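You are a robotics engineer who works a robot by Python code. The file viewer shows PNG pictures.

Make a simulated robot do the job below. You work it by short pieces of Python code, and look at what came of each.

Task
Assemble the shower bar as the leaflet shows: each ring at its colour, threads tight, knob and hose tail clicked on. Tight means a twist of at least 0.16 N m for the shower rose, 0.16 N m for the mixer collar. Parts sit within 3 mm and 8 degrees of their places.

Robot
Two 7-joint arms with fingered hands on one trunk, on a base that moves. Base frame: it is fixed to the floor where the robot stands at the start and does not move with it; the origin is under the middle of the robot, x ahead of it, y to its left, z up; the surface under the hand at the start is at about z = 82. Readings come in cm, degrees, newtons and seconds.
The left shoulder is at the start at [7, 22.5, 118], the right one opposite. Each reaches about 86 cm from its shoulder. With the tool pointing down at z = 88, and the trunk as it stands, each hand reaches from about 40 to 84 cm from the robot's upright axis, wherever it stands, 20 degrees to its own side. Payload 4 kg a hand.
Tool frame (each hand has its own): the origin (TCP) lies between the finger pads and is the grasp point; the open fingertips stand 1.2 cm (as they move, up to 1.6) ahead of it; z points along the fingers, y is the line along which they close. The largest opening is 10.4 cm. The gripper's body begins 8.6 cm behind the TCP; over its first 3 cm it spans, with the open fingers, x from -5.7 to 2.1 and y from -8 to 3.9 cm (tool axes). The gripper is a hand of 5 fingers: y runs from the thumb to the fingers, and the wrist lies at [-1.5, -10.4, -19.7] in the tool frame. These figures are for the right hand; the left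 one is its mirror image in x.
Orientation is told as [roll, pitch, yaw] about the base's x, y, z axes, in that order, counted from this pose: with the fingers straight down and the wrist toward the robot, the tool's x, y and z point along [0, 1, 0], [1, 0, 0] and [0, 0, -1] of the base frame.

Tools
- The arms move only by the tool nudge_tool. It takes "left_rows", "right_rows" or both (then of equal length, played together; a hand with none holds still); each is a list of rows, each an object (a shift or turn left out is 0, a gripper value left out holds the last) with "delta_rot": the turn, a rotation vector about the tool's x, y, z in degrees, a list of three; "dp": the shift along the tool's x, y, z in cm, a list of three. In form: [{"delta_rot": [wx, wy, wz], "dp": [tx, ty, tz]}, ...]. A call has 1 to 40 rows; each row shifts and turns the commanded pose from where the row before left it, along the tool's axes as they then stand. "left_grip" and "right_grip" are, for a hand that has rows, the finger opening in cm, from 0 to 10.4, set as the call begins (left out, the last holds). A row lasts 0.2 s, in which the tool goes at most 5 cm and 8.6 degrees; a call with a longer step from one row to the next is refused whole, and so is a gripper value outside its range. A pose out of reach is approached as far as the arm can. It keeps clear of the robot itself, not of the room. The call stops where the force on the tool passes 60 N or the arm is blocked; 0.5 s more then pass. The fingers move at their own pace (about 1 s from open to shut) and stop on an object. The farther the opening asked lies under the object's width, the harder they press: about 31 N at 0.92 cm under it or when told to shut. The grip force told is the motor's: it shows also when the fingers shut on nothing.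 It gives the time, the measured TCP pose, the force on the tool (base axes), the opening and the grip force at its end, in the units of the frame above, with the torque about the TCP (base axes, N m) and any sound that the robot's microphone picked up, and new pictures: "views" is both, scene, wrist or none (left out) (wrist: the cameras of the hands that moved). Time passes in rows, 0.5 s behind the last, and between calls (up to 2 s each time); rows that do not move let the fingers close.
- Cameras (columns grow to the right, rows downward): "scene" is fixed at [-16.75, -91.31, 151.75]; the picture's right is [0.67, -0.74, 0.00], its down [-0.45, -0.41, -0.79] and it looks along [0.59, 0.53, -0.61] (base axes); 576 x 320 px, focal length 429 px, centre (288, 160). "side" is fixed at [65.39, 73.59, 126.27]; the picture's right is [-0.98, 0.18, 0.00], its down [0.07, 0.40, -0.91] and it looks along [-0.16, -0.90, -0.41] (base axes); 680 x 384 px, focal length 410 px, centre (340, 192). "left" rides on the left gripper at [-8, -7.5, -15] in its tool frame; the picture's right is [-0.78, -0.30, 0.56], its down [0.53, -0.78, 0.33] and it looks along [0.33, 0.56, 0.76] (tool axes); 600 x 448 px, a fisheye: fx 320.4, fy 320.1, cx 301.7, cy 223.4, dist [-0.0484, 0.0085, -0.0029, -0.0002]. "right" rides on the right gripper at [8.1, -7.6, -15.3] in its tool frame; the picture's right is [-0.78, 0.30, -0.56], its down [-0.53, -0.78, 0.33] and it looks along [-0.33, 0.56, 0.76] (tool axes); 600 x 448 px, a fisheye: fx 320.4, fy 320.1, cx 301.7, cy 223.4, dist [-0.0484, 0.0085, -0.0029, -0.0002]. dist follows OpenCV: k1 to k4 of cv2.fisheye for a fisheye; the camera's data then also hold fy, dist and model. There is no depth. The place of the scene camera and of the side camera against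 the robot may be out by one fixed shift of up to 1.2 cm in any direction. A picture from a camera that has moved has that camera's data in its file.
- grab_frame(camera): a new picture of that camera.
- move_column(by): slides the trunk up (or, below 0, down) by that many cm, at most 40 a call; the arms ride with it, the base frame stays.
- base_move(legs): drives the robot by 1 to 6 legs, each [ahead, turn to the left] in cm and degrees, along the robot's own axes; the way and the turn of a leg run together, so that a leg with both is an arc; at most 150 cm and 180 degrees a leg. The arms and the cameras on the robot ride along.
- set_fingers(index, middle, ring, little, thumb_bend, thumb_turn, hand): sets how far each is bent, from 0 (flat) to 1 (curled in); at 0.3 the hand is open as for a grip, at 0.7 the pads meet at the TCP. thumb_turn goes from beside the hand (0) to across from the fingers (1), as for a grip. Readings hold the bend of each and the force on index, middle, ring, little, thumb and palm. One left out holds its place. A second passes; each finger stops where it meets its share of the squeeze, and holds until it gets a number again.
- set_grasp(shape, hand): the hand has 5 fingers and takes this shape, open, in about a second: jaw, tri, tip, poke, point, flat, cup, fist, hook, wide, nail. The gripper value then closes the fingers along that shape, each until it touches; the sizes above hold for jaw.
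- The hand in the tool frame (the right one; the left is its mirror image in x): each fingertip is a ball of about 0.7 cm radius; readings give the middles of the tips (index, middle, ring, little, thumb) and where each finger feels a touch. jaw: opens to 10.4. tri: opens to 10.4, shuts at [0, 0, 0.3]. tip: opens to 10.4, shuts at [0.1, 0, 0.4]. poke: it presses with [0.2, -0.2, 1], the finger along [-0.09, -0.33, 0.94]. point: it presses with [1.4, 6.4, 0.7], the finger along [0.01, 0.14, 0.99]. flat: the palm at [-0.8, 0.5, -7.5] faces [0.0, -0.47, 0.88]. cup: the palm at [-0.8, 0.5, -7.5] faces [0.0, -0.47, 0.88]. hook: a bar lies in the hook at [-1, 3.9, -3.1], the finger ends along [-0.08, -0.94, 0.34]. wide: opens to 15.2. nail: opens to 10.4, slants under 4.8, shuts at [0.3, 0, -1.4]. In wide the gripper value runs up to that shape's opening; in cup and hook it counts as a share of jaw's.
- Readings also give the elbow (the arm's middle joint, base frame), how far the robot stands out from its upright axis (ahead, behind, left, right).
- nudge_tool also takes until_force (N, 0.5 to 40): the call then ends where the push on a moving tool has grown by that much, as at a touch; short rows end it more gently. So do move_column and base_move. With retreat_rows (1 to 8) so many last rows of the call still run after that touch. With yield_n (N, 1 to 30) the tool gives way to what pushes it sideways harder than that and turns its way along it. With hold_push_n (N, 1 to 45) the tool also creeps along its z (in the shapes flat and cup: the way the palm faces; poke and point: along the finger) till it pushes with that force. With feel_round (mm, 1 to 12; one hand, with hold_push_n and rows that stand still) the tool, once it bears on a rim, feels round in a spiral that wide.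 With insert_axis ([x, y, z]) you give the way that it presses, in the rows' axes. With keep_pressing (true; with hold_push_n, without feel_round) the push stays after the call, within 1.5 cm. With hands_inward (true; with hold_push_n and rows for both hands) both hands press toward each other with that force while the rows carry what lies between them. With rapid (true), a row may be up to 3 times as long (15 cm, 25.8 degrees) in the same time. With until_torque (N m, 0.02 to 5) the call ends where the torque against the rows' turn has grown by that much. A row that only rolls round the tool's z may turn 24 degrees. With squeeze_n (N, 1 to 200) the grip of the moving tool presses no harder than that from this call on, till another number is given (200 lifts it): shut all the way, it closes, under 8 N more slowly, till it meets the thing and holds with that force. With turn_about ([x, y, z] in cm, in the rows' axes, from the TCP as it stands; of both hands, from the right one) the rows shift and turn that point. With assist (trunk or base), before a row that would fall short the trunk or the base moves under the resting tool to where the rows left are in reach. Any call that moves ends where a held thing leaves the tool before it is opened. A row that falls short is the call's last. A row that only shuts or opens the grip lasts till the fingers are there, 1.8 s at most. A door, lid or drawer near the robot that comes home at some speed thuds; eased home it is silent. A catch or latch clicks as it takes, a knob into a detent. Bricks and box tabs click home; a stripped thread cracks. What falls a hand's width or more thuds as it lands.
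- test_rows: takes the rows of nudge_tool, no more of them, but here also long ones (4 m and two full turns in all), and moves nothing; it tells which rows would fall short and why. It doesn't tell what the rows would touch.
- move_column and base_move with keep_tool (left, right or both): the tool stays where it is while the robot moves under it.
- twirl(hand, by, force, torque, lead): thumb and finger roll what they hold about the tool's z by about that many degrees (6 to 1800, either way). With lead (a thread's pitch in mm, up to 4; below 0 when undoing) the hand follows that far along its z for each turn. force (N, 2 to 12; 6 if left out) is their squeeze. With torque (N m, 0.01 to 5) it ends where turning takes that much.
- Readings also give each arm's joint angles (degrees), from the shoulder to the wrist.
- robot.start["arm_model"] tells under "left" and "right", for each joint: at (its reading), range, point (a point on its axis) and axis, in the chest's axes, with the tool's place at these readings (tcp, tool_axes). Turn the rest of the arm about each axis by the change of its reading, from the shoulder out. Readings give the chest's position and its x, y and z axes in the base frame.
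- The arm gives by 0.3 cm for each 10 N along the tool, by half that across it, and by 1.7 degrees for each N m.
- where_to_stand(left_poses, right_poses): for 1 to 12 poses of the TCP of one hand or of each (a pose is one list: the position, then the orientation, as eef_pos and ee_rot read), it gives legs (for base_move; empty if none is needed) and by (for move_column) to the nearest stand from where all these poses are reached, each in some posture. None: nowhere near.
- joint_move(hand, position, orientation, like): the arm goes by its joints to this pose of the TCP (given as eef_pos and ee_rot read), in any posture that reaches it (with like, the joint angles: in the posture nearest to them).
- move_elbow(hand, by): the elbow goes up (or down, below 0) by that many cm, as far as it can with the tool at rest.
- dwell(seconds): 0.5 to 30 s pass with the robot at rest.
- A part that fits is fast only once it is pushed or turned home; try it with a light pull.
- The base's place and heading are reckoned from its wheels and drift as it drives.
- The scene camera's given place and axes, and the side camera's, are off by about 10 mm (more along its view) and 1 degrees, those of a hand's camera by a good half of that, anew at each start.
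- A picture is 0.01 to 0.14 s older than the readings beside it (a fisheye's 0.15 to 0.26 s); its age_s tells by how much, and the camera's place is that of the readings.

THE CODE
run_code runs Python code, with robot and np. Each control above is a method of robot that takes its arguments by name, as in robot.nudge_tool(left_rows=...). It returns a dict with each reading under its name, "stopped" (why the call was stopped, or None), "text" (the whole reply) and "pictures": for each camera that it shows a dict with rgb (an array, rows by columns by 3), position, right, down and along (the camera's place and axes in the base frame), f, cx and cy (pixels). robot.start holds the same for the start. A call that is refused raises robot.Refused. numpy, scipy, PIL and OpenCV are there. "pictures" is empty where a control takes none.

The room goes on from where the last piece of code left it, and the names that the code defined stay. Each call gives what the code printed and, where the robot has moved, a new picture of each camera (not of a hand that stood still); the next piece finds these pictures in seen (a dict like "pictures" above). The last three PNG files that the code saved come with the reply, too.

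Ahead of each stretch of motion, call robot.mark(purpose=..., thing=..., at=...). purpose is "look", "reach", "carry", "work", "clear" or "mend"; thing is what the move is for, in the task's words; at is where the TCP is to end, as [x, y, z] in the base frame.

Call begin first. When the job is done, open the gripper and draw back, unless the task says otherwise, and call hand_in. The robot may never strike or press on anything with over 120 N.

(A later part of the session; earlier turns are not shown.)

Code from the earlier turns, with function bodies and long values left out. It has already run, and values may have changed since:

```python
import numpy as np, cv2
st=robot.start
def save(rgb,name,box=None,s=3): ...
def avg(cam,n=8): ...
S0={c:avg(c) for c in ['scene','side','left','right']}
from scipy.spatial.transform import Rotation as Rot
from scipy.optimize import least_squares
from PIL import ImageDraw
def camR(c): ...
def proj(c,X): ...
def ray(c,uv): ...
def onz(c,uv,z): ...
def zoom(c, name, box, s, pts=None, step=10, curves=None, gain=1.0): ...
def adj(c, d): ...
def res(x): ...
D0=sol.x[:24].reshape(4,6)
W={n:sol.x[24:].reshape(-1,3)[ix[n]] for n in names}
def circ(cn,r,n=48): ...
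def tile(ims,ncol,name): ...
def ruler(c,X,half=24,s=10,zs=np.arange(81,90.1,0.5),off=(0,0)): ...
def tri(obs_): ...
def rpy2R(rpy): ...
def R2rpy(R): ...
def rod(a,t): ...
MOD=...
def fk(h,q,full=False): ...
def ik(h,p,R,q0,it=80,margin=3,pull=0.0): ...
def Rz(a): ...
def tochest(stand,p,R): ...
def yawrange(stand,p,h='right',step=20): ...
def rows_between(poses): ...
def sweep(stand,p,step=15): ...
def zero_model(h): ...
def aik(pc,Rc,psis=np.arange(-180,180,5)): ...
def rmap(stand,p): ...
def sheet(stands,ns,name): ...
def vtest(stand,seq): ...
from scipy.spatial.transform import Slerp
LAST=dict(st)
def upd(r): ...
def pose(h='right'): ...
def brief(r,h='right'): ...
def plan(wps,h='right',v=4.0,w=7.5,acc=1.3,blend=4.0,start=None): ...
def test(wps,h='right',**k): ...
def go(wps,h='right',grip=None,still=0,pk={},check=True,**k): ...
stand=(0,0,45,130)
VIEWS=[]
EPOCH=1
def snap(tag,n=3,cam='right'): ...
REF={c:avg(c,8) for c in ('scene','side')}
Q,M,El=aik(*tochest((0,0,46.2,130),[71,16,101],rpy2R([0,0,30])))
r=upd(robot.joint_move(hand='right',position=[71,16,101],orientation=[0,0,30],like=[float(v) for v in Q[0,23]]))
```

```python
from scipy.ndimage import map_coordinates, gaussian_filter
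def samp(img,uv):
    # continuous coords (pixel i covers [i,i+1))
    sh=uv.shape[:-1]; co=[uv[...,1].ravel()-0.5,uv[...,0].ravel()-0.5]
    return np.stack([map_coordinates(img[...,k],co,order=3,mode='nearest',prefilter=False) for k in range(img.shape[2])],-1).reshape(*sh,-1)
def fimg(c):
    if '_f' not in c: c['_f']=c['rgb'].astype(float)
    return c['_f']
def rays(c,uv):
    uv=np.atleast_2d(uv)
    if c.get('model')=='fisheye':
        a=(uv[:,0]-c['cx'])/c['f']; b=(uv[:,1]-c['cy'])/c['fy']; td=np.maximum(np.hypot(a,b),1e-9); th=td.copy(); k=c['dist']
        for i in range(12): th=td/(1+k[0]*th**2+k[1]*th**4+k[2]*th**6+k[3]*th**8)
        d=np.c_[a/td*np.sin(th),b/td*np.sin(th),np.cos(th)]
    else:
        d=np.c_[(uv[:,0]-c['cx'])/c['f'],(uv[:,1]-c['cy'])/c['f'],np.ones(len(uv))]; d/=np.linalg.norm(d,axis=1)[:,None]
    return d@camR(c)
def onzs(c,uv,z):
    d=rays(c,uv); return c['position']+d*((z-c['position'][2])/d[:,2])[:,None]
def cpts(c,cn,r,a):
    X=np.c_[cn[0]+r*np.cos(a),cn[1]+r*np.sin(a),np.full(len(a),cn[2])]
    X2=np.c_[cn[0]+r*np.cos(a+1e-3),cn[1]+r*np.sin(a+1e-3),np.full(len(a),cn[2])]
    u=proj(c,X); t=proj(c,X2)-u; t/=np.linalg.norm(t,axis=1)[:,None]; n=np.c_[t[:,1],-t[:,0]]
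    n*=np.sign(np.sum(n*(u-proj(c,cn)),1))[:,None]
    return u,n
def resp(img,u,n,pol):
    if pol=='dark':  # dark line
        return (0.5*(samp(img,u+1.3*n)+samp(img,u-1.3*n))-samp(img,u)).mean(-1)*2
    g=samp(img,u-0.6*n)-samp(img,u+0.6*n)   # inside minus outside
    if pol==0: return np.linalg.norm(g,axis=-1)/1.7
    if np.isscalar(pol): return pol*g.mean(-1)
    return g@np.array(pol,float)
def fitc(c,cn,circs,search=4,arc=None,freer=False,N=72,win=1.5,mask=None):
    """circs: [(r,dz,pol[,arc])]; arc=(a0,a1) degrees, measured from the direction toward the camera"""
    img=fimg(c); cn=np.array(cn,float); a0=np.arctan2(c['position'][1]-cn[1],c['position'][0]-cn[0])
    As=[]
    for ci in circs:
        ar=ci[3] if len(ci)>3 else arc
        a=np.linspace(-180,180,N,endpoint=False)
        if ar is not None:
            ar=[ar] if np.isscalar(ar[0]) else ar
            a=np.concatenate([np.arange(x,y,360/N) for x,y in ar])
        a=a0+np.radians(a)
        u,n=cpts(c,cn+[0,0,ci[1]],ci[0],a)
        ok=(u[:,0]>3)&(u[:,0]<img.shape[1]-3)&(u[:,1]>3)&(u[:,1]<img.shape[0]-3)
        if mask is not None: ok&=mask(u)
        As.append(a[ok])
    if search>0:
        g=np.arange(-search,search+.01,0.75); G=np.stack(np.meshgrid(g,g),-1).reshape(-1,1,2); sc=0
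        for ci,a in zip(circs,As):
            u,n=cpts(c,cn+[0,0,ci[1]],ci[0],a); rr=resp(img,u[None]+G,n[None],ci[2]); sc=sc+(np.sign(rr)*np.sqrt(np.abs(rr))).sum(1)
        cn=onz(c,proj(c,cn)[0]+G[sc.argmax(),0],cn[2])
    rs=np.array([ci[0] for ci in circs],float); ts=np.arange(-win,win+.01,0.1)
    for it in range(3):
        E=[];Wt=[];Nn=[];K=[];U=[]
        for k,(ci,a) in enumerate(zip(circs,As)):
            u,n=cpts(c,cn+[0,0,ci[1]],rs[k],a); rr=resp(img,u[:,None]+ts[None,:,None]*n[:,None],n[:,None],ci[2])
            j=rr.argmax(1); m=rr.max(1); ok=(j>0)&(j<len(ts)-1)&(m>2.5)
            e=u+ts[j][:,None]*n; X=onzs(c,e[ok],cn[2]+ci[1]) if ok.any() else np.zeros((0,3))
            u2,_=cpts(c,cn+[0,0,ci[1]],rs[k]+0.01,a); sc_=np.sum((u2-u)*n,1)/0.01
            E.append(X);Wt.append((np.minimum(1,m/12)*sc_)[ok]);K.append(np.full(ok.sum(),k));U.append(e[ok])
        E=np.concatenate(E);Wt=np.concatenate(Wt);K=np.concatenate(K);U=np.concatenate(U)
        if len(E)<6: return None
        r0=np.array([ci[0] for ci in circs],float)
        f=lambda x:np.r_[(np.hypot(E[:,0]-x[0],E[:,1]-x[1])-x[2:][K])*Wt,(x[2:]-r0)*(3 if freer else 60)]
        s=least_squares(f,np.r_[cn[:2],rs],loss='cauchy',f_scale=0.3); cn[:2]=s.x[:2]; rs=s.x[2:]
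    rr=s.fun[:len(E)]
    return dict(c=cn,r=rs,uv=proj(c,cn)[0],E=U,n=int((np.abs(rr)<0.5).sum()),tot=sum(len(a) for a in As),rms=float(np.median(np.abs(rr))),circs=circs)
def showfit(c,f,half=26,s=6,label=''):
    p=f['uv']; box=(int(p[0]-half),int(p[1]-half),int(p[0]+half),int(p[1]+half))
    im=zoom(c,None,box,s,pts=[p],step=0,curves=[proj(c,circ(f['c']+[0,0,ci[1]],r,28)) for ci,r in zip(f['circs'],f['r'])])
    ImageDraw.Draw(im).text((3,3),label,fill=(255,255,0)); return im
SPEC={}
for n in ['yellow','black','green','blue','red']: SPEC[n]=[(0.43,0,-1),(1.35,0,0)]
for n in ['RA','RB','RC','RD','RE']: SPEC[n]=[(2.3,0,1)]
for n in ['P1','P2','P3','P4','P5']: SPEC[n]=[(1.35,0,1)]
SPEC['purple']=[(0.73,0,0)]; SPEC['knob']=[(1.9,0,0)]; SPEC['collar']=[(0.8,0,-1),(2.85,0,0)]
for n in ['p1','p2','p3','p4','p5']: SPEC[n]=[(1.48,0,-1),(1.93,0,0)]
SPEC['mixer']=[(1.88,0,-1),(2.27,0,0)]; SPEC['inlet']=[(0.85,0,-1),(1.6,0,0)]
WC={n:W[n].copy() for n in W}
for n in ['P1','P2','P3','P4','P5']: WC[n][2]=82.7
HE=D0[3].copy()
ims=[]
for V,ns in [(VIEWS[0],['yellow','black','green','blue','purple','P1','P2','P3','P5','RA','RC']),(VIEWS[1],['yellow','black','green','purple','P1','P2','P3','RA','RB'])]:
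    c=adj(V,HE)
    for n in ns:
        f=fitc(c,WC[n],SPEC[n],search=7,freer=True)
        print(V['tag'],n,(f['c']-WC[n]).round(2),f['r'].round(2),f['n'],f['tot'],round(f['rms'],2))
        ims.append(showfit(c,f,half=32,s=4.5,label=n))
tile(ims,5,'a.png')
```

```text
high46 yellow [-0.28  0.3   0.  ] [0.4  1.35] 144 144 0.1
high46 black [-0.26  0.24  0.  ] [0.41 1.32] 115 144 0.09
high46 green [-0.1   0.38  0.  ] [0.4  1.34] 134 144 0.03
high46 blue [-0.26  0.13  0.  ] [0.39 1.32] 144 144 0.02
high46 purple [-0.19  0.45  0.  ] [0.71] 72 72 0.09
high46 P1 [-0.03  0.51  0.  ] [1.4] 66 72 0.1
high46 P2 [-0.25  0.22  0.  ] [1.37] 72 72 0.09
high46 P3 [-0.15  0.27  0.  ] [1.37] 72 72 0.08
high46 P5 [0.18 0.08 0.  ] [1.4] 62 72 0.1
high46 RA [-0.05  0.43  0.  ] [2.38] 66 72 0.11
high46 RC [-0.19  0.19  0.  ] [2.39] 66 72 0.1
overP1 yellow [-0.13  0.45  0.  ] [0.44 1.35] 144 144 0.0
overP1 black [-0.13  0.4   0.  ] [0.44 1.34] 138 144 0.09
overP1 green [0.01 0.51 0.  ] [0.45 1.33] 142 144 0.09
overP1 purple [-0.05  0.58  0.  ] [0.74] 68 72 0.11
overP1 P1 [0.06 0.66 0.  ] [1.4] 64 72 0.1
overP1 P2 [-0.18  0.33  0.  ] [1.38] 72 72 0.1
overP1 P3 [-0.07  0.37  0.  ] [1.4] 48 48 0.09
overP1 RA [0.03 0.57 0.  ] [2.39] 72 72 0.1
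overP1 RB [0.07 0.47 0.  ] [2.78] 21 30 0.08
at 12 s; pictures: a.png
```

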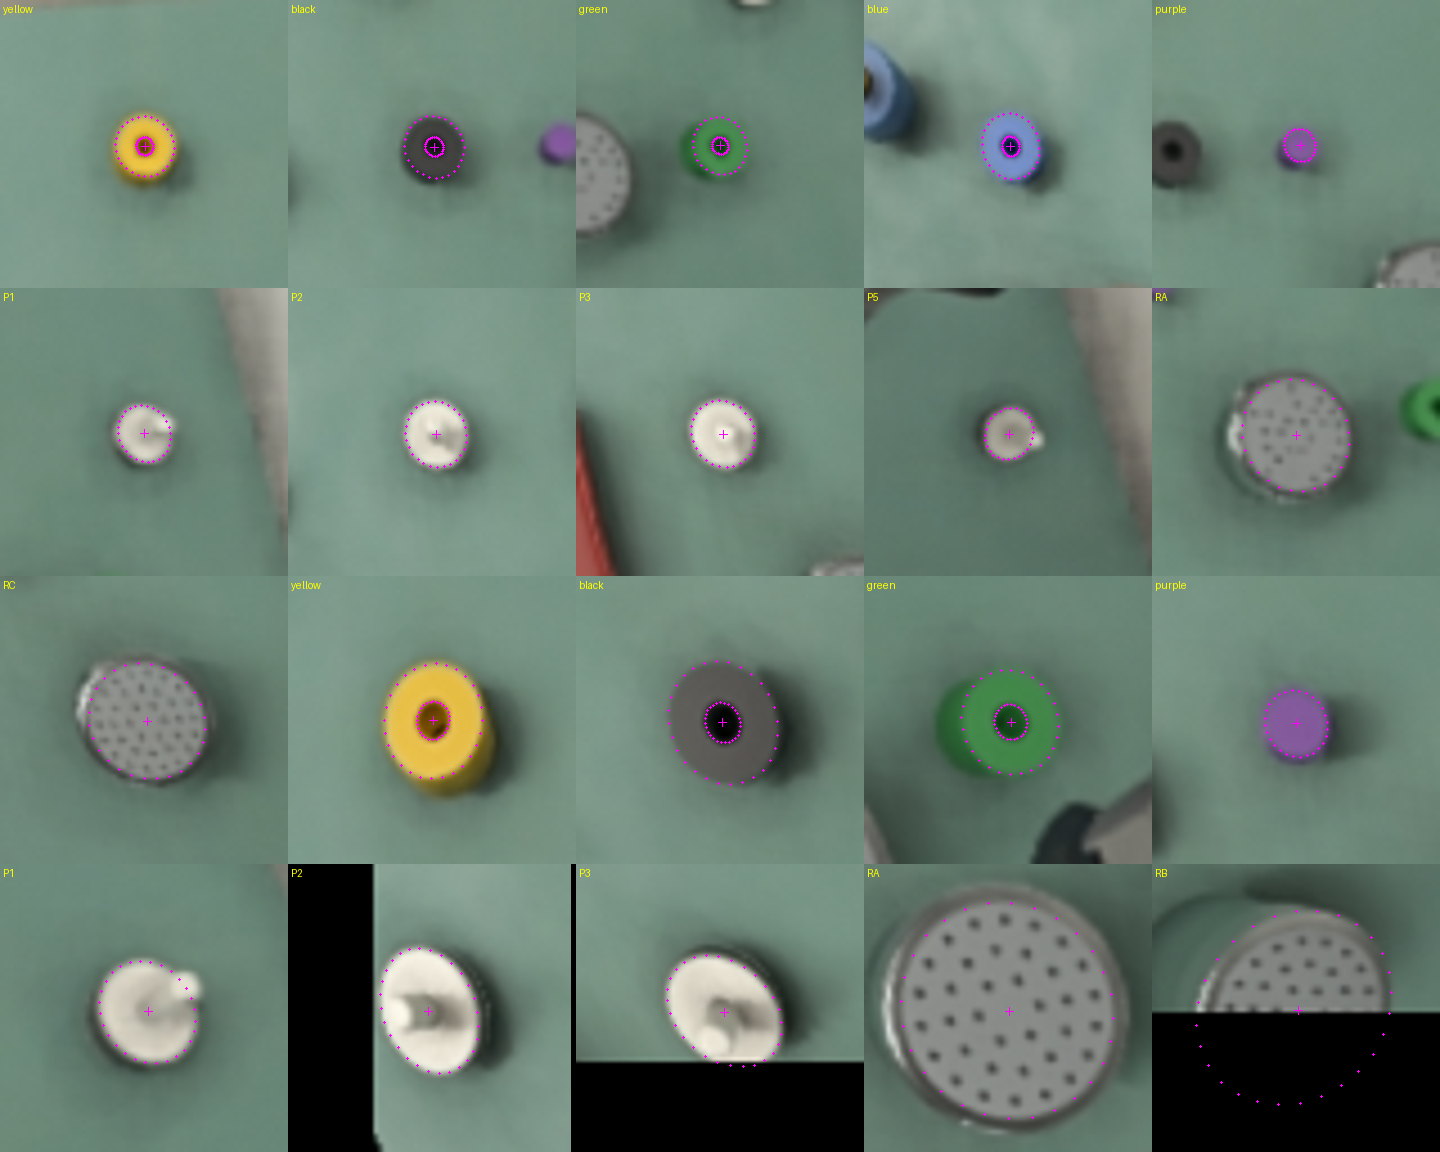

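```python
for n in ['RA','RB','RC','RD','RE']: SPEC[n]=[(2.39,0,1)]
for n in ['P1','P2','P3','P4','P5']: SPEC[n]=[(1.39,0,1)]
for n in ['yellow','black','green','blue','red']: SPEC[n]=[(0.44,0,-1),(1.34,0,0)]
OBS=[]   # (view dict, name, uv, sigma)
CAL={'scene':D0[0].copy(),'side':D0[1].copy(),'left':D0[2].copy(),'right':D0[3].copy()}
DR={0:np.zeros(3),1:np.zeros(3)}   # odometry frame of an epoch -> world: x,y,deg
def e2w(e,X): d=DR[e]; return np.asarray(X)@Rz(d[2]).T+[d[0],d[1],0]
def w2e(e,X): d=DR[e]; return (np.asarray(X)-[d[0],d[1],0])@Rz(d[2])
def wcam(V,cal=None,dr=None,dv=None):
    cal=CAL[V['cam']] if cal is None else cal
    c=adj(V,cal if dv is None else cal+dv)
    if V['cam'] in('left','right'):
        d=DR[V['epoch']] if dr is None else dr; R=Rz(d[2])
        c['position']=R@c['position']+[d[0],d[1],0]
        for k in('right','down','along'): c[k]=R@c[k]
    return c
def ecam(V):
    # calibrated camera in the present odometry frame
    c=wcam(V); d=DR[EPOCH]; c['position']=w2e(EPOCH,c['position'])
    for k in('right','down','along'): c[k]=Rz(-d[2])@c[k]
    return c
for V in VIEWS: V['cam']='right'
for k in S0: S0[k]['cam']=k; S0[k]['epoch']=0; S0[k]['tag']='s0'+k
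for k in REF: REF[k]['cam']=k; REF[k]['epoch']=0; REF[k]['tag']='ref'+k
def snap(tag,n=3,cam='right'):
    c=avg(cam,n); c.update(tag=tag,epoch=EPOCH,cam=cam,pose=pose('right'),tips=LAST['right_fingertips'],gap=LAST['right_finger_gap']); fimg(c)
    if cam=='right': VIEWS.append(c)
    return c
def observe(V,ns,search=4,show=None,minfrac=0.6,add=True,**k):
    fimg(V); c=wcam(V); ims=[]; out={}
    for n in ns:
        f=fitc(c,WC[n],SPEC[n],search=search,freer=True,**k)
        if f is None: print(n,'no fit'); continue
        full=72*len(SPEC[n]); good=f['n']>=minfrac*full and np.abs(f['r']-[s[0] for s in SPEC[n]]).max()<0.12
        print(' ',V['tag'],n,(f['c']-WC[n])[:2].round(2),f['r'].round(2),f['n'],'/',f['tot'],'' if good else 'REJ')
        if good and add:
            OBS[:]=[o for o in OBS if not(o[0] is V and o[1]==n)]; OBS.append((V,n,f['uv'],0.2 if f['n']>0.8*full else 0.35))
        out[n]=f
        if show:
            h=max(10,int(np.abs(f['E']-f['uv']).max()*1.35)); ims.append(showfit(c,f,half=h,s=120/h,label=n))
    if show: tile(ims,min(6,len(ims)),show)
    return out
GROUPS=[['RA','RB','RC','RD','RE'],['P1','P2','P3','P4','P5'],['yellow','black','green','blue','red'],['p1','p2','p3','p4','p5']]
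ZPRI={}
from scipy.sparse import lil_matrix
def bundle(verbose=True):
    ns=sorted({o[1] for o in OBS}); vs=[]
    for o in OBS:
        if not any(o[0] is v for v in vs): vs.append(o[0])
    cs=list(CAL); es=[e for e in DR if e!=0]; hv=[v for v in vs if v['cam']=='right']
    x0=np.r_[np.concatenate([CAL[c] for c in cs]),np.concatenate([DR[e] for e in es]),np.concatenate([WC[n] for n in ns]),np.concatenate([v.get('dv',np.zeros(6)) for v in hv])]
    o1=24;o2=o1+3*len(es);o3=o2+3*len(ns); ix={n:i for i,n in enumerate(ns)}
    per=[(v,[o for o in OBS if o[0] is v]) for v in vs]
    per=[(v,np.array([ix[o[1]] for o in os_]),np.array([o[2] for o in os_]),np.array([o[3] for o in os_])[:,None],next((i for i,u in enumerate(hv) if u is v),None)) for v,os_ in per]
    Xp=np.array([WC[n] for n in ns]); cache={}
    def f(x):
        X=x[o2:o3].reshape(-1,3); r=[]
        for k,(v,ii,uv,sg,hi) in enumerate(per):
            ci=cs.index(v['cam']); e=v['epoch']; cal=x[6*ci:6*ci+6]; dr=np.zeros(3) if e==0 else x[o1+3*es.index(e):o1+3*es.index(e)+3]; dv=np.zeros(6) if hi is None else x[o3+6*hi:o3+6*hi+6]
            key=np.r_[cal,dr,dv,X[ii].ravel()].tobytes()
            if (k,key) not in cache: cache[(k,key)]=((proj(wcam(v,cal,dr,dv),X[ii])-uv)/sg).ravel()
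            r.append(cache[(k,key)])
        for i,c in enumerate(cs):
            sp,sr=(1.0,0.7) if c in('scene','side') else (0.4,0.5)
            r+=[x[6*i:6*i+3]/sp,x[6*i+3:6*i+6]/sr]
        r.append((x[o1:o2].reshape(-1,3)/[1,1,1]).ravel())
        r.append((x[o3:].reshape(-1,6)/[.03,.03,.03,.06,.06,.06]).ravel())
        r.append(((X-Xp)/3).ravel())
        for g in GROUPS:
            z=X[[ix[n] for n in g if n in ix],2]
            if len(z): r.append((z-z.mean())/0.01)
        for n,(z,s) in ZPRI.items():
            if n in ix: r.append([(X[ix[n],2]-z)/s])
        return np.concatenate(r)
    s=least_squares(f,x0,loss='soft_l1',max_nfev=25,x_scale='jac'); x=s.x
    for i,c in enumerate(cs): CAL[c]=x[6*i:6*i+6].copy()
    for i,e in enumerate(es): DR[e]=x[o1+3*i:o1+3*i+3].copy()
    for n in ns: WC[n]=x[o2+3*ix[n]:o2+3*ix[n]+3].copy()
    for i,v in enumerate(hv): v['dv']=x[o3+6*i:o3+6*i+6].copy()
    sd=np.sqrt(np.diag(np.linalg.inv(s.jac.T@s.jac)))
    if verbose:
        print('HE',CAL['right'].round(3),'+-',sd[18:24].round(3)); print('drift',{e:DR[e].round(2).tolist() for e in es})
        k=0;o=[]
        for v,ii,uv,sg,hi in per:
            rr=s.fun[k:k+2*len(ii)].reshape(-1,2)*sg;k+=2*len(ii); o.append('%s %.2f'%(v['tag'],np.sqrt((rr**2).mean())))
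        print('rms px:',', '.join(o[-12:])); print('z',{g[0]:round(WC[g[0]][2],2) for g in GROUPS},'sd',sd[o2+3*ix['P1']:o2+3*ix['P1']+3].round(2))
    return s
observe(VIEWS[0],['yellow','black','green','blue','purple','P1','P2','P3','P5','RA','RC'],7)
observe(VIEWS[1],['yellow','black','green','purple','P1','P2','RA'],7)
observe(S0['right'],['green','red','P1','P4','P5','RA','RB','RD','RE','collar','mixer','inlet'],3,show='a.png')
observe(S0['left'],['green','black','blue','purple','P1','P2','P3','P4','P5','RA','RB','RC','RD','knob'],3)
observe(REF['side'],['yellow','green','black','blue','purple','P1','P2','P3','P4','P5','RA','RB','RC','RD','knob'],2,show='b.png',win=1.0)
observe(REF['scene'],['red','P2','P3','P4','RC','RD','RE','knob','collar','inlet','mixer','p1','p2','p3','p4','p5'],2,show='c.png',win=1.0)
s=bundle()
```

```text
high46 yellow [-0.28  0.3 ] [0.4  1.35] 144 / 144 
  high46 black [-0.26  0.24] [0.41 1.32] 115 / 144 
  high46 green [-0.1   0.38] [0.4  1.34] 134 / 144 
  high46 blue [-0.26  0.13] [0.39 1.32] 144 / 144 
  high46 purple [-0.19  0.45] [0.71] 72 / 72 
  high46 P1 [-0.03  0.51] [1.4] 66 / 72 
  high46 P2 [-0.25  0.22] [1.37] 72 / 72 
  high46 P3 [-0.15  0.27] [1.37] 72 / 72 
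  high46 P5 [0.18 0.08] [1.4] 62 / 72 
  high46 RA [-0.05  0.43] [2.38] 66 / 72 
  high46 RC [-0.19  0.19] [2.39] 65 / 72 
  overP1 yellow [-0.13  0.45] [0.44 1.35] 144 / 144 
  overP1 black [-0.13  0.4 ] [0.43 1.34] 138 / 144 
  overP1 green [0.01 0.51] [0.45 1.33] 142 / 144 
  overP1 purple [-0.05  0.58] [0.74] 68 / 72 
  overP1 P1 [0.06 0.66] [1.4] 64 / 72 
  overP1 P2 [-0.18  0.33] [1.38] 72 / 72 
  overP1 RA [0.03 0.57] [2.39] 72 / 72 
  s0right green [-0.05 -0.09] [0.39 1.32] 136 / 144 
  s0right red [ 0.01 -0.07] [0.41 1.34] 138 / 144 
  s0right P1 [0.02 0.01] [1.41] 67 / 72 
  s0right P4 [0.06 0.1 ] [1.39] 72 / 72 
  s0right P5 [ 0.09 -0.01] [1.4] 64 / 72 
  s0right RA [-0.5   0.21] [2.39] 46 / 72 
  s0right RB [-0.21  0.24] [2.52] 45 / 72 REJ
  s0right RD [-0.24  0.08] [2.51] 52 / 72 
  s0right RE [0.01 0.03] [2.37] 64 / 72 
  s0right collar [-0.05  0.01] [0.69 2.88] 129 / 144 
  s0right mixer [-0.04  0.02] [1.81 2.26] 97 / 144 
  s0right inlet [-0.04  0.01] [0.82 1.6 ] 127 / 144 
  s0left green [0.07 0.  ] [0.4  1.31] 141 / 144 
  s0left black [ 0.01 -0.  ] [0.36 1.32] 137 / 144 
  s0left blue [-0.04 -0.01] [0.4  1.35] 144 / 144 
  s0left purple [0.11 0.13] [0.75] 64 / 72 
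  s0left P1 [0.21 0.1 ] [1.41] 62 / 72 
  s0left P2 [0.02 0.05] [1.4] 59 / 72 
  s0left P3 [0.09 0.08] [1.4] 67 / 72 
  s0left P4 [ 0.07 -0.06] [1.42] 65 / 72 
  s0left P5 [ 0.17 -0.15] [1.42] 70 / 72 
  s0left RA [0.16 0.14] [2.38] 68 / 72 
  s0left RB [0.09 0.  ] [2.37] 69 / 72 
  s0left RC [-0.02 -0.02] [2.38] 42 / 72 REJ
  s0left RD [-0.07 -0.12] [2.38] 72 / 72 
  s0left knob [-0.07 -0.04] [1.96] 62 / 72 
  refside yellow [0.03 0.07] [0.43 1.34] 144 / 144 
  refside green [-0.    0.06] [0.41 1.31] 139 / 144 
  refside black [-0.02  0.06] [0.4  1.32] 136 / 144 
  refside blue [0.05 0.09] [0.4  1.32] 139 / 144 
  refside purple [0.01 0.17] [0.74] 67 / 72 
  refside P1 [0.03 0.01] [1.42] 62 / 72 
  refside P2 [-0.03 -0.06] [1.42] 64 / 72 
  refside P3 [0.04 0.07] [1.43] 63 / 72 
  refside P4 [ 0.01 -0.05] [1.43] 69 / 72 
  refside P5 [ 0.07 -0.22] [1.42] 68 / 72 
  refside RA [0.04 0.1 ] [2.35] 69 / 72 
  refside RB [-0.02  0.09] [2.31] 60 / 72 
  refside RC [-0.16 -0.24] [2.45] 56 / 72 
  refside RD [-0.19 -0.33] [2.51] 61 / 72 REJ
  refside knob [-0.05  0.03] [1.94] 69 / 72 
  refscene red [ 0.02 -0.05] [0.41 1.31] 136 / 144 
  refscene P2 [-0.01  0.24] [1.41] 68 / 72 
  refscene P3 [0.05 0.24] [1.36] 67 / 72 
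  refscene P4 [0.18 0.19] [1.39] 68 / 72 
  refscene RC [-0.09  0.06] [2.19] 66 / 72 REJ
  refscene RD [-0.03  0.16] [2.27] 58 / 72 REJ
  refscene RE [ 0.33 -0.47] [2.36] 36 / 72 REJ
  refscene knob [-0.04  0.13] [1.91] 72 / 72 
  refscene collar [ 0.01 -0.04] [0.75 2.81] 134 / 144 
  refscene inlet [-0.04 -0.02] [0.8  1.58] 137 / 144 
  refscene mixer [0.   0.02] [1.8  2.32] 100 / 144 
  refscene p1 [-0.15 -0.14] [1.43 1.95] 118 / 144 
  refscene p2 [-0.16 -0.13] [1.42 1.93] 129 / 144 
  refscene p3 [-0.21 -0.24] [1.42 1.92] 131 / 144 
  refscene p4 [-0.23 -0.26] [1.44 1.92] 130 / 144 
  refscene p5 [-0.27 -0.22] [1.44 1.92] 138 / 144 
HE [ 0.146  0.18   0.3   -0.224  0.089 -0.554] +- [0.272 0.235 0.306 0.15  0.135 0.186]
drift {1: [0.06, 0.11, -0.31]}
rms px: high46 0.08, overP1 0.06, s0right 0.60, s0left 0.06, refside 0.12, refscene 0.03
z {'RA': np.float64(85.73), 'P1': np.float64(82.74), 'yellow': np.float64(83.18), 'p1': np.float64(87.42)} sd [0.35 0.33 0.33]
at 12 s; pictures: a.png, b.png, c.png
```

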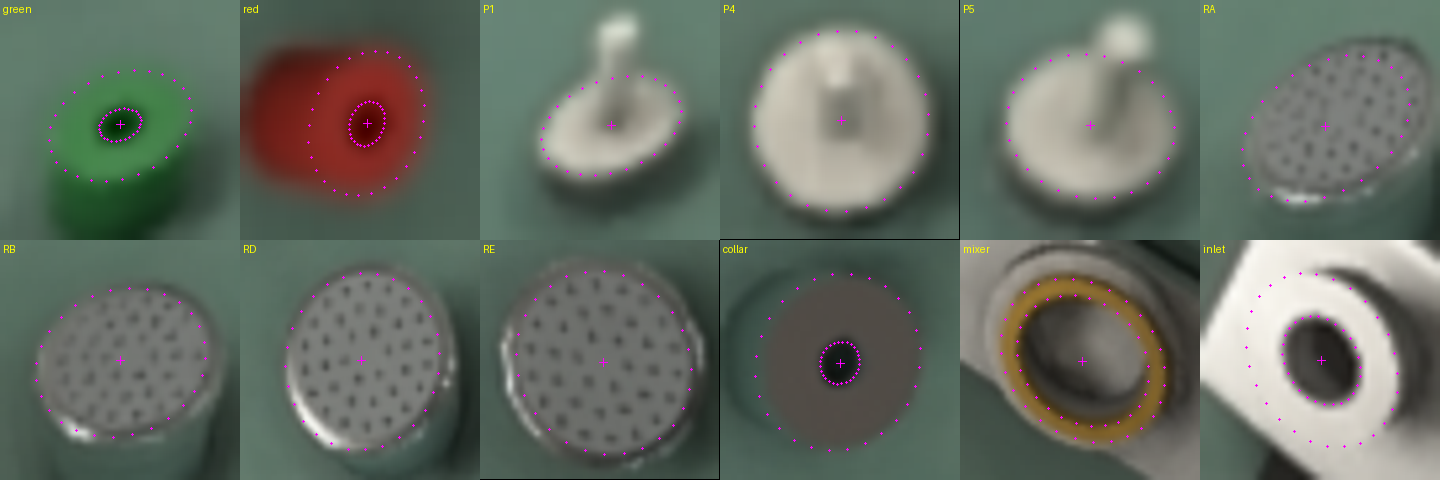

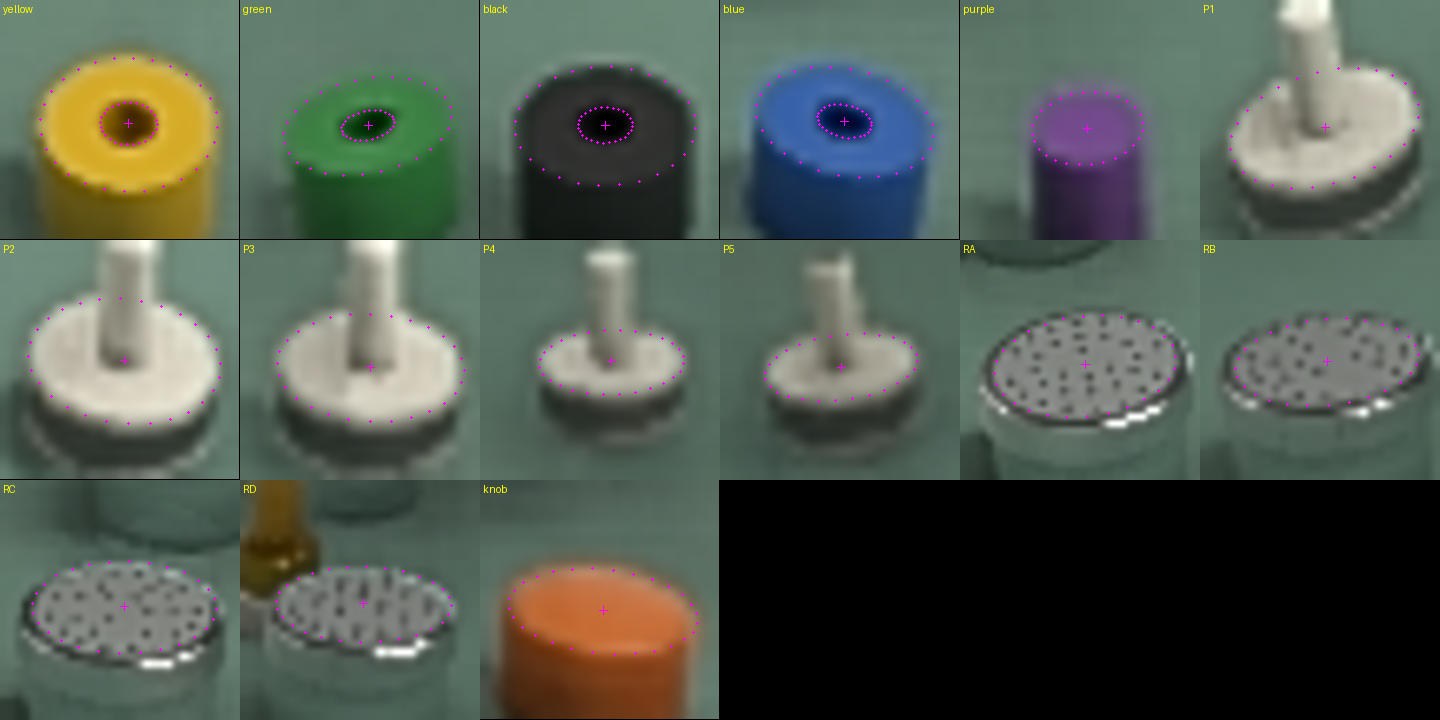

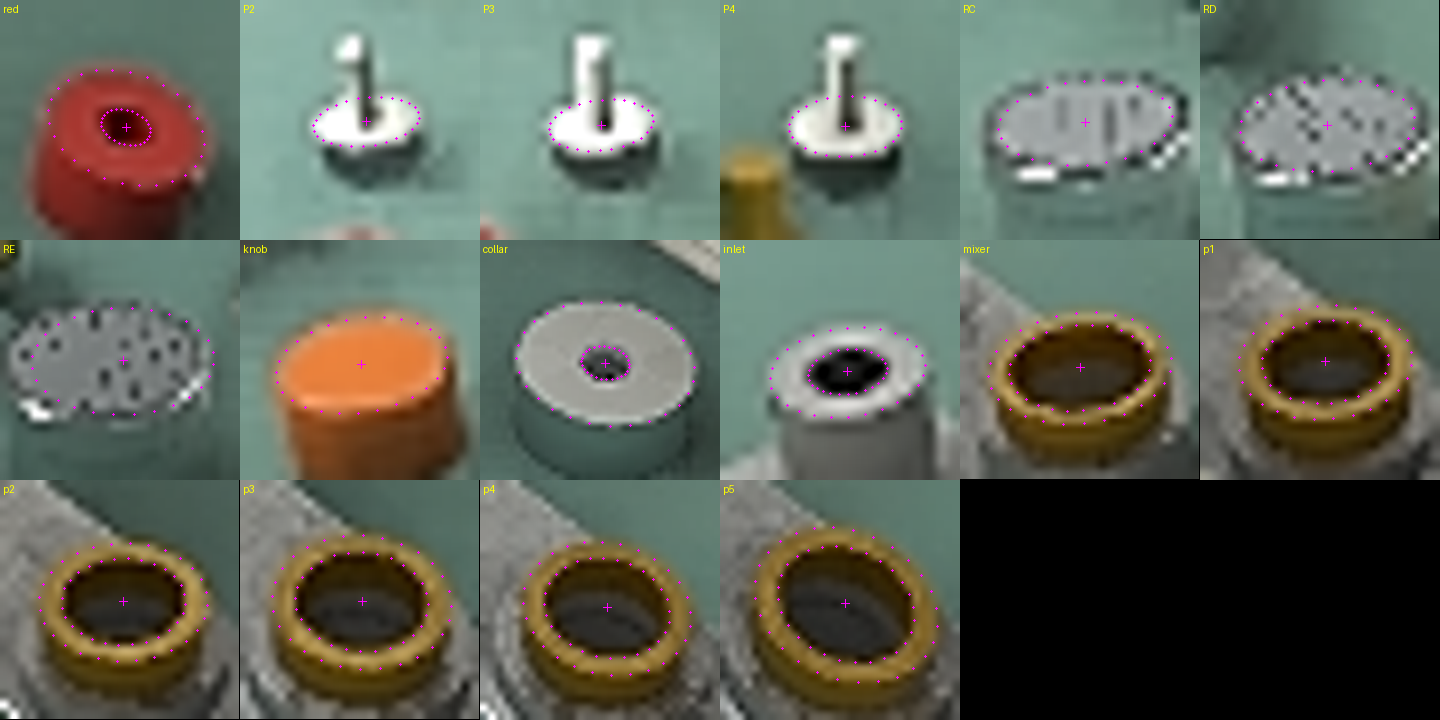

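```python
OBS[:]=[o for o in OBS if not(o[1][0]=='R' and o[0]['tag'] in('s0right','refside','refscene'))]
s=bundle()
T=w2e(EPOCH,WC['P1']); print(T)
robot.mark(purpose='reach',thing='first valve pin (farthest)',at=[float(T[0]),float(T[1]),84.9])
r=go([([T[0]-1,T[1]-0.5,92],16),([T[0],T[1],88.0],12)],grip=3.0,still=1)
print(r['right_fingertips'],r['right_joint angles'])
V=snap('hovP1'); Sd=snap('side1',4,'side')
observe(V,['P1','yellow','purple','black','green'],6,show='a.png')
p,R=pose(); tips=p+np.array(r['right_fingertips'])@R.T
zoom(V,'b.png',(200,190,420,400),5,pts=proj(ecam(V),tips[[0,4]]))
Sd['epoch']=0
zoom(Sd,'c.png',(140,220,260,330),9,pts=proj(ecam(Sd),tips[[0,4]]))
```

```text
HE [ 0.094  0.237  0.277 -0.282  0.075 -0.574] +- [0.267 0.239 0.303 0.15  0.137 0.187]
drift {1: [0.14, 0.17, -0.33]}
rms px: high46 0.08, overP1 0.05, s0right 0.04, s0left 0.05, refside 0.06, refscene 0.03
z {'RA': np.float64(85.73), 'P1': np.float64(82.71), 'yellow': np.float64(83.16), 'p1': np.float64(87.42)} sd [0.36 0.33 0.33]
[79.33972674 19.78066    82.70873729]
t 14.5 stop None pos [79.38, 19.78, 87.88] rot [0.0, 0.4, 11.9] F [0.5, -0.3, -0.6] T [0.02, 0.0, 0.03] gap 2.69 grip 0.1 ff [0.0, 0.0, 0.0, 0.0, 0.0, 0.1]
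   | right joints allow a turn about the tool's z of: [40.0, -50.0]
[[-0.04, 2.21, 0.41], [-0.88, -0.34, -4.76], [-2.49, -0.67, -5.57], [-3.67, -0.75, -6.2], [0.0, -2.25, 0.34]] [47.6, 32.9, -38.8, 50.3, 23.0, -56.9, 46.5]
  hovP1 P1 [ 0.14 -0.1 ] [1.4] 46 / 72 
Traceback (most recent call last):
  File "code17", line 33, in observe
    f=fitc(c,WC[n],SPEC[n],search=search,freer=True,**k)
  File "code16", line 52, in fitc
    u,n=cpts(c,cn+[0,0,ci[1]],ci[0],a); rr=resp(img,u[None]+G,n[None],ci[2]); sc=sc+(np.sign(rr)*np.sqrt(np.abs(rr))).sum(1)
                                           ~~~~^^^^^^^^^^^^^^^^^^^^^^^^^^^^^
  File "code16", line 30, in resp
    g=samp(img,u-0.6*n)-samp(img,u+0.6*n)   # inside minus outside
      ~~~~^^^^^^^^^^^^^
  File "code16", line 6, in samp
    return np.stack([map_coordinates(img[...,k],co,order=3,mode='nearest',prefilter=False) for k in range(img.shape[2])],-1).reshape(*sh,-1)
           ~~~~~~~~~~~~~~~~~~~~~~~~~~~~~~~~~~~~~~~~~~~~~~~~~~~~~~~~~~~~~~~~~~~~~~~~~~~~~~~~~~~~~~~~~~~~~~~~~~~~~~~~~~~~~~~~~~~~~~~~~^^^^^^^^
ValueError: cannot reshape array of size 0 into shape (289,0,newaxis)
at 14 s; pictures: scene, right, side
```

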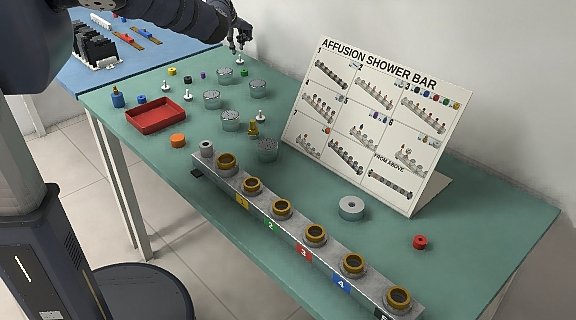

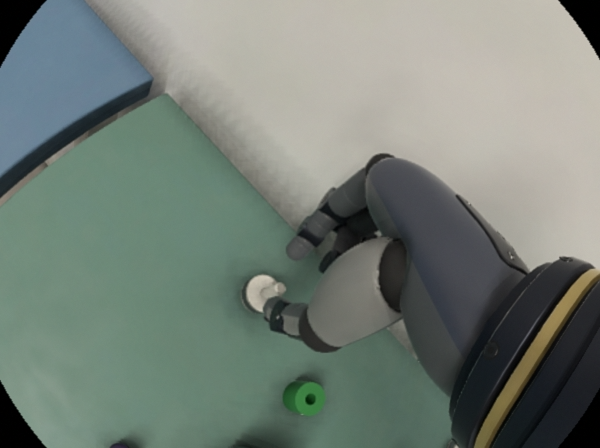

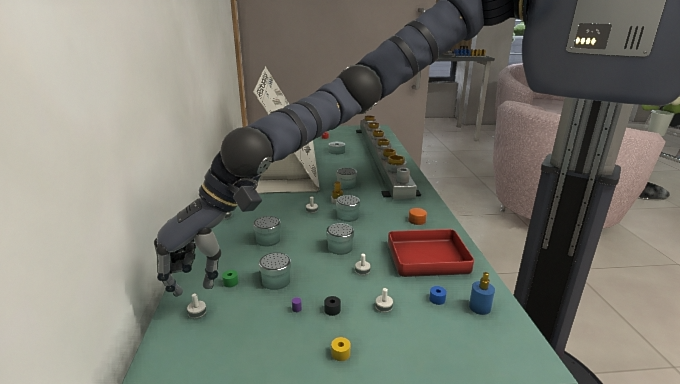

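```python
_fitc=fitc
def fitc(*a,**k):
    try: return _fitc(*a,**k)
    except ValueError: return None
observe(V,['P1','green'],6,show='a.png')
s=bundle()
p,R=pose(); tips=p+np.array(r['right_fingertips'])@R.T
def ball(c,X,r=0.7):
    d=X-c['position']; d/=np.linalg.norm(d); a=np.cross(d,[0,0,1.]); a/=np.linalg.norm(a); b=np.cross(d,a); t=np.linspace(0,6.28,24)[:,None]
    return proj(c,X+r*(np.cos(t)*a+np.sin(t)*b))
c=ecam(V); T=w2e(EPOCH,WC['P1']); print(T)
zoom(V,'b.png',(230,210,350,345),9,pts=proj(c,np.r_[tips[[0,4]],[T+[0,0,2.35]]]),curves=[ball(c,tips[0]),ball(c,tips[4])],gain=1.5)
c=ecam(Sd)
zoom(Sd,'c.png',(145,235,245,325),12,pts=proj(c,np.r_[tips[[0,4]],[T+[0,0,2.35]]]),curves=[ball(c,tips[0]),ball(c,tips[4])],gain=1.5)
```

```text
hovP1 P1 [ 0.14 -0.1 ] [1.4] 46 / 72 
  hovP1 green [ 0.14 -0.11] [0.45 1.34] 138 / 144 
HE [ 0.156  0.457  0.218 -0.235  0.031 -0.667] +- [0.255 0.203 0.28  0.147 0.136 0.179]
drift {1: [0.08, 0.2, -0.33]}
rms px: high46 0.08, overP1 0.05, s0right 0.04, s0left 0.04, refside 0.06, refscene 0.03, hovP1 0.03
z {'RA': np.float64(85.78), 'P1': np.float64(82.75), 'yellow': np.float64(83.2), 'p1': np.float64(87.33)} sd [0.33 0.28 0.32]
[79.29234525 19.50764952 82.75176058]
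at 14 s; pictures: a.png, b.png, c.png
```

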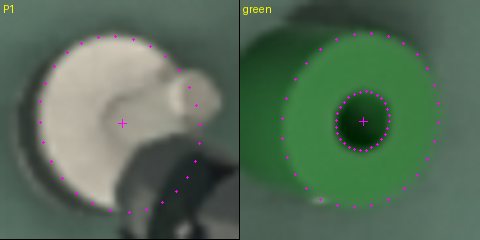

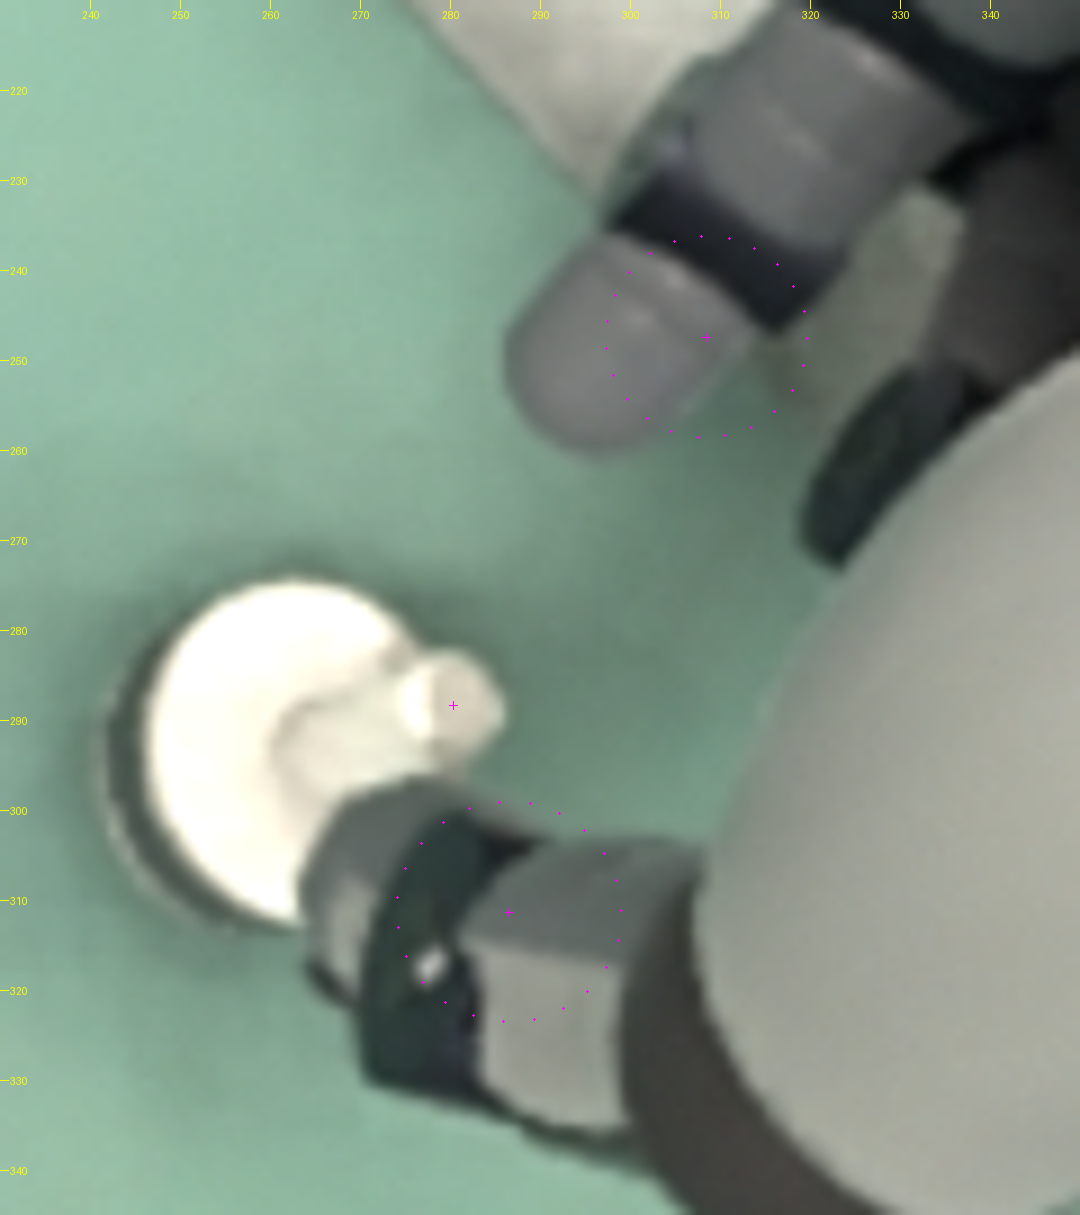

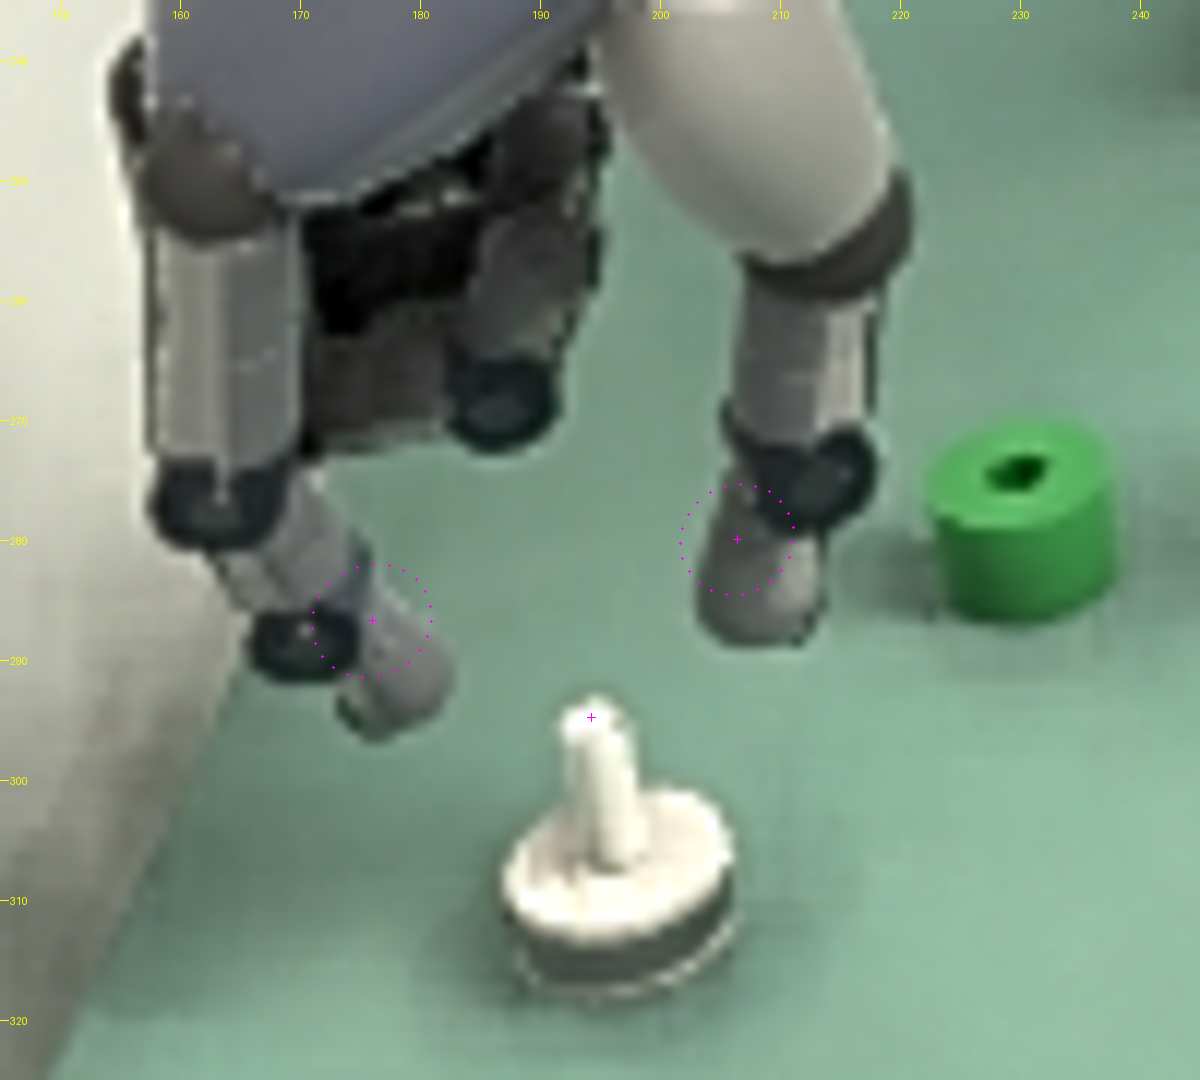

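```python
TOBS=[] # (view, epoch, X in that epoch's frame, uv, sigma)
TOBS+=[(V,1,tips[0],np.array([296.5,250.0]),1.0),(V,1,tips[4],np.array([275.5,308.5]),1.5),(Sd,1,tips[0],np.array([177.8,291.8]),0.6),(Sd,1,tips[4],np.array([207.8,284.0]),0.7)]
def bundle(verbose=True,nfev=25):
    ns=sorted({o[1] for o in OBS}); vs=[]
    for o in OBS:
        if not any(o[0] is v for v in vs): vs.append(o[0])
    cs=list(CAL); es=[e for e in DR if e!=0]; hv=[v for v in vs if v['cam']=='right']
    x0=np.r_[np.concatenate([CAL[c] for c in cs]),np.concatenate([DR[e] for e in es]),np.concatenate([WC[n] for n in ns]),np.concatenate([v.get('dv',np.zeros(6)) for v in hv])]
    o1=24;o2=o1+3*len(es);o3=o2+3*len(ns); ix={n:i for i,n in enumerate(ns)}
    per=[(v,[o for o in OBS if o[0] is v]) for v in vs]
    per=[(v,np.array([ix[o[1]] for o in os_]),np.array([o[2] for o in os_]),np.array([o[3] for o in os_])[:,None],next((i for i,u in enumerate(hv) if u is v),None)) for v,os_ in per]
    Xp=np.array([WC[n] for n in ns]); cache={}
    gdr=lambda x,e:np.zeros(3) if e==0 else x[o1+3*es.index(e):o1+3*es.index(e)+3]
    def f(x):
        X=x[o2:o3].reshape(-1,3); r=[]
        for k,(v,ii,uv,sg,hi) in enumerate(per):
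            ci=cs.index(v['cam']); cal=x[6*ci:6*ci+6]; dr=gdr(x,v['epoch']); dv=np.zeros(6) if hi is None else x[o3+6*hi:o3+6*hi+6]
            key=(k,np.r_[cal,dr,dv,X[ii].ravel()].tobytes())
            if key not in cache: cache[key]=((proj(wcam(v,cal,dr,dv),X[ii])-uv)/sg).ravel()
            r.append(cache[key])
        for k,(v,e,Xe,uv,sg) in enumerate(TOBS):
            ci=cs.index(v['cam']); cal=x[6*ci:6*ci+6]; dr=gdr(x,e); key=('t',k,np.r_[cal,dr].tobytes())
            if key not in cache: cache[key]=(proj(wcam(v,cal,dr),Rz(dr[2])@Xe+[dr[0],dr[1],0])[0]-uv)/sg
            r.append(cache[key])
        for i,c in enumerate(cs):
            sp,sr=(1.0,0.8) if c in('scene','side') else (0.6,0.6)
            r+=[x[6*i:6*i+3]/sp,x[6*i+3:6*i+6]/sr]
        r.append((x[o1:o2].reshape(-1,3)/[1,1,1]).ravel())
        r.append((x[o3:].reshape(-1,6)/[.03,.03,.03,.06,.06,.06]).ravel())
        r.append(((X-Xp)/5).ravel())
        for g in GROUPS:
            z=X[[ix[n] for n in g if n in ix],2]
            if len(z): r.append((z-z.mean())/0.01)
        for n,(z,s) in ZPRI.items():
            if n in ix: r.append([(X[ix[n],2]-z)/s])
        return np.concatenate(r)
    s=least_squares(f,x0,loss='soft_l1',max_nfev=nfev,x_scale='jac'); x=s.x
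    for i,c in enumerate(cs): CAL[c]=x[6*i:6*i+6].copy()
    for i,e in enumerate(es): DR[e]=x[o1+3*i:o1+3*i+3].copy()
    for n in ns: WC[n]=x[o2+3*ix[n]:o2+3*ix[n]+3].copy()
    for i,v in enumerate(hv): v['dv']=x[o3+6*i:o3+6*i+6].copy()
    sd=np.sqrt(np.diag(np.linalg.inv(s.jac.T@s.jac)))
    if verbose:
        print('HE',CAL['right'].round(3),'+-',sd[18:24].round(3)); print('drift',{e:DR[e].round(2).tolist() for e in es})
        k=0;o=[]
        for v,ii,uv,sg,hi in per:
            rr=s.fun[k:k+2*len(ii)].reshape(-1,2)*sg;k+=2*len(ii); o.append('%s %.2f'%(v['tag'],np.sqrt((rr**2).mean())))
        print('rms px:',', '.join(o[-8:])); print('tips',s.fun[k:k+2*len(TOBS)].round(1)); print('z',{g[0]:float(round(WC[g[0]][2],2)) for g in GROUPS},'last dv',hv[-1]['dv'].round(2))
    return s
s=bundle(); T=w2e(EPOCH,WC['P1']); print(T); print(CAL)
```

```text
HE [ 0.867  0.286 -0.118 -0.093  0.116 -0.716] +- [0.073 0.09  0.166 0.131 0.106 0.18 ]
drift {1: [-0.05, 0.06, -0.34]}
rms px: high46 0.07, overP1 0.05, s0right 0.04, s0left 0.04, refside 0.05, refscene 0.03, hovP1 0.05
tips [ 1.3 -0.9 -0.3  2.2 -0.4 -0.2  0.3  1. ]
z {'RA': 86.5, 'P1': 83.49, 'yellow': 83.94, 'p1': 87.6} last dv [-0.01 -0.01  0.   -0.01  0.02 -0.01]
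[79.45241192 19.23060011 83.49136413]
{'scene': array([-1.09453978e-01,  3.74559302e-04, -2.19908050e-02,  3.85437892e-01,
       -1.79696197e-01, -8.12023763e-02]), 'side': array([-0.92558015, -0.86069333, -0.63057287,  0.44636434,  0.06024317,
        0.46402414]), 'left': array([-0.03252924, -0.31713914, -1.69958583, -0.34701896, -0.29784723,
       -0.31756033]), 'right': array([ 0.86652568,  0.28582452, -0.11794938, -0.09275001,  0.11599826,
       -0.71640918])}
at 14 s; pictures: none, as the robot has not moved
```

```python
r=go([([T[0],T[1],87.0],12),([T[0],T[1],85.65],12)],grip=2.0,still=1,pk=dict(v=1.0,acc=0.6))
print(r['right_fingertips'])
V=snap('atP1'); Sd=snap('side2',4,'side'); Sd['epoch']=0
p,R=pose(); tips=p+np.array(r['right_fingertips'])@R.T
c=ecam(V)
f=fitc(c,T,SPEC['P1'],search=4); print(f['c'],f['n'])
zoom(V,'b.png',(230,220,350,335),9,pts=proj(c,np.r_[tips[[0,4]],[T+[0,0,2.35]]]),curves=[ball(c,tips[0]),ball(c,tips[4]),proj(c,circ(T,1.39))],gain=1.2)
c=ecam(Sd)
zoom(Sd,'c.png',(160,265,230,325),14,pts=proj(c,np.r_[tips[[0,4]],[T+[0,0,2.35]]]),curves=[ball(c,tips[0]),ball(c,tips[4])],gain=1.3)
```

```text
t 15.8 stop None pos [79.3, 19.36, 85.57] rot [-0.1, -0.2, 11.9] F [0.5, -0.8, 0.5] T [0.02, -0.02, 0.03] gap 1.9 grip 0.1 ff [0.1, 0.1, 0.0, 0.0, 0.1, 0.1]
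   | right joints allow a turn about the tool's z of: [40.0, -50.0]
[[-0.05, 1.73, 0.39], [-0.88, -0.34, -4.76], [-2.49, -0.67, -5.57], [-3.67, -0.75, -6.2], [0.07, -1.76, 0.28]]
[79.54673571 19.04505423 83.49136413] 46
at 16 s; pictures: scene, right, side, b.png, c.png
```

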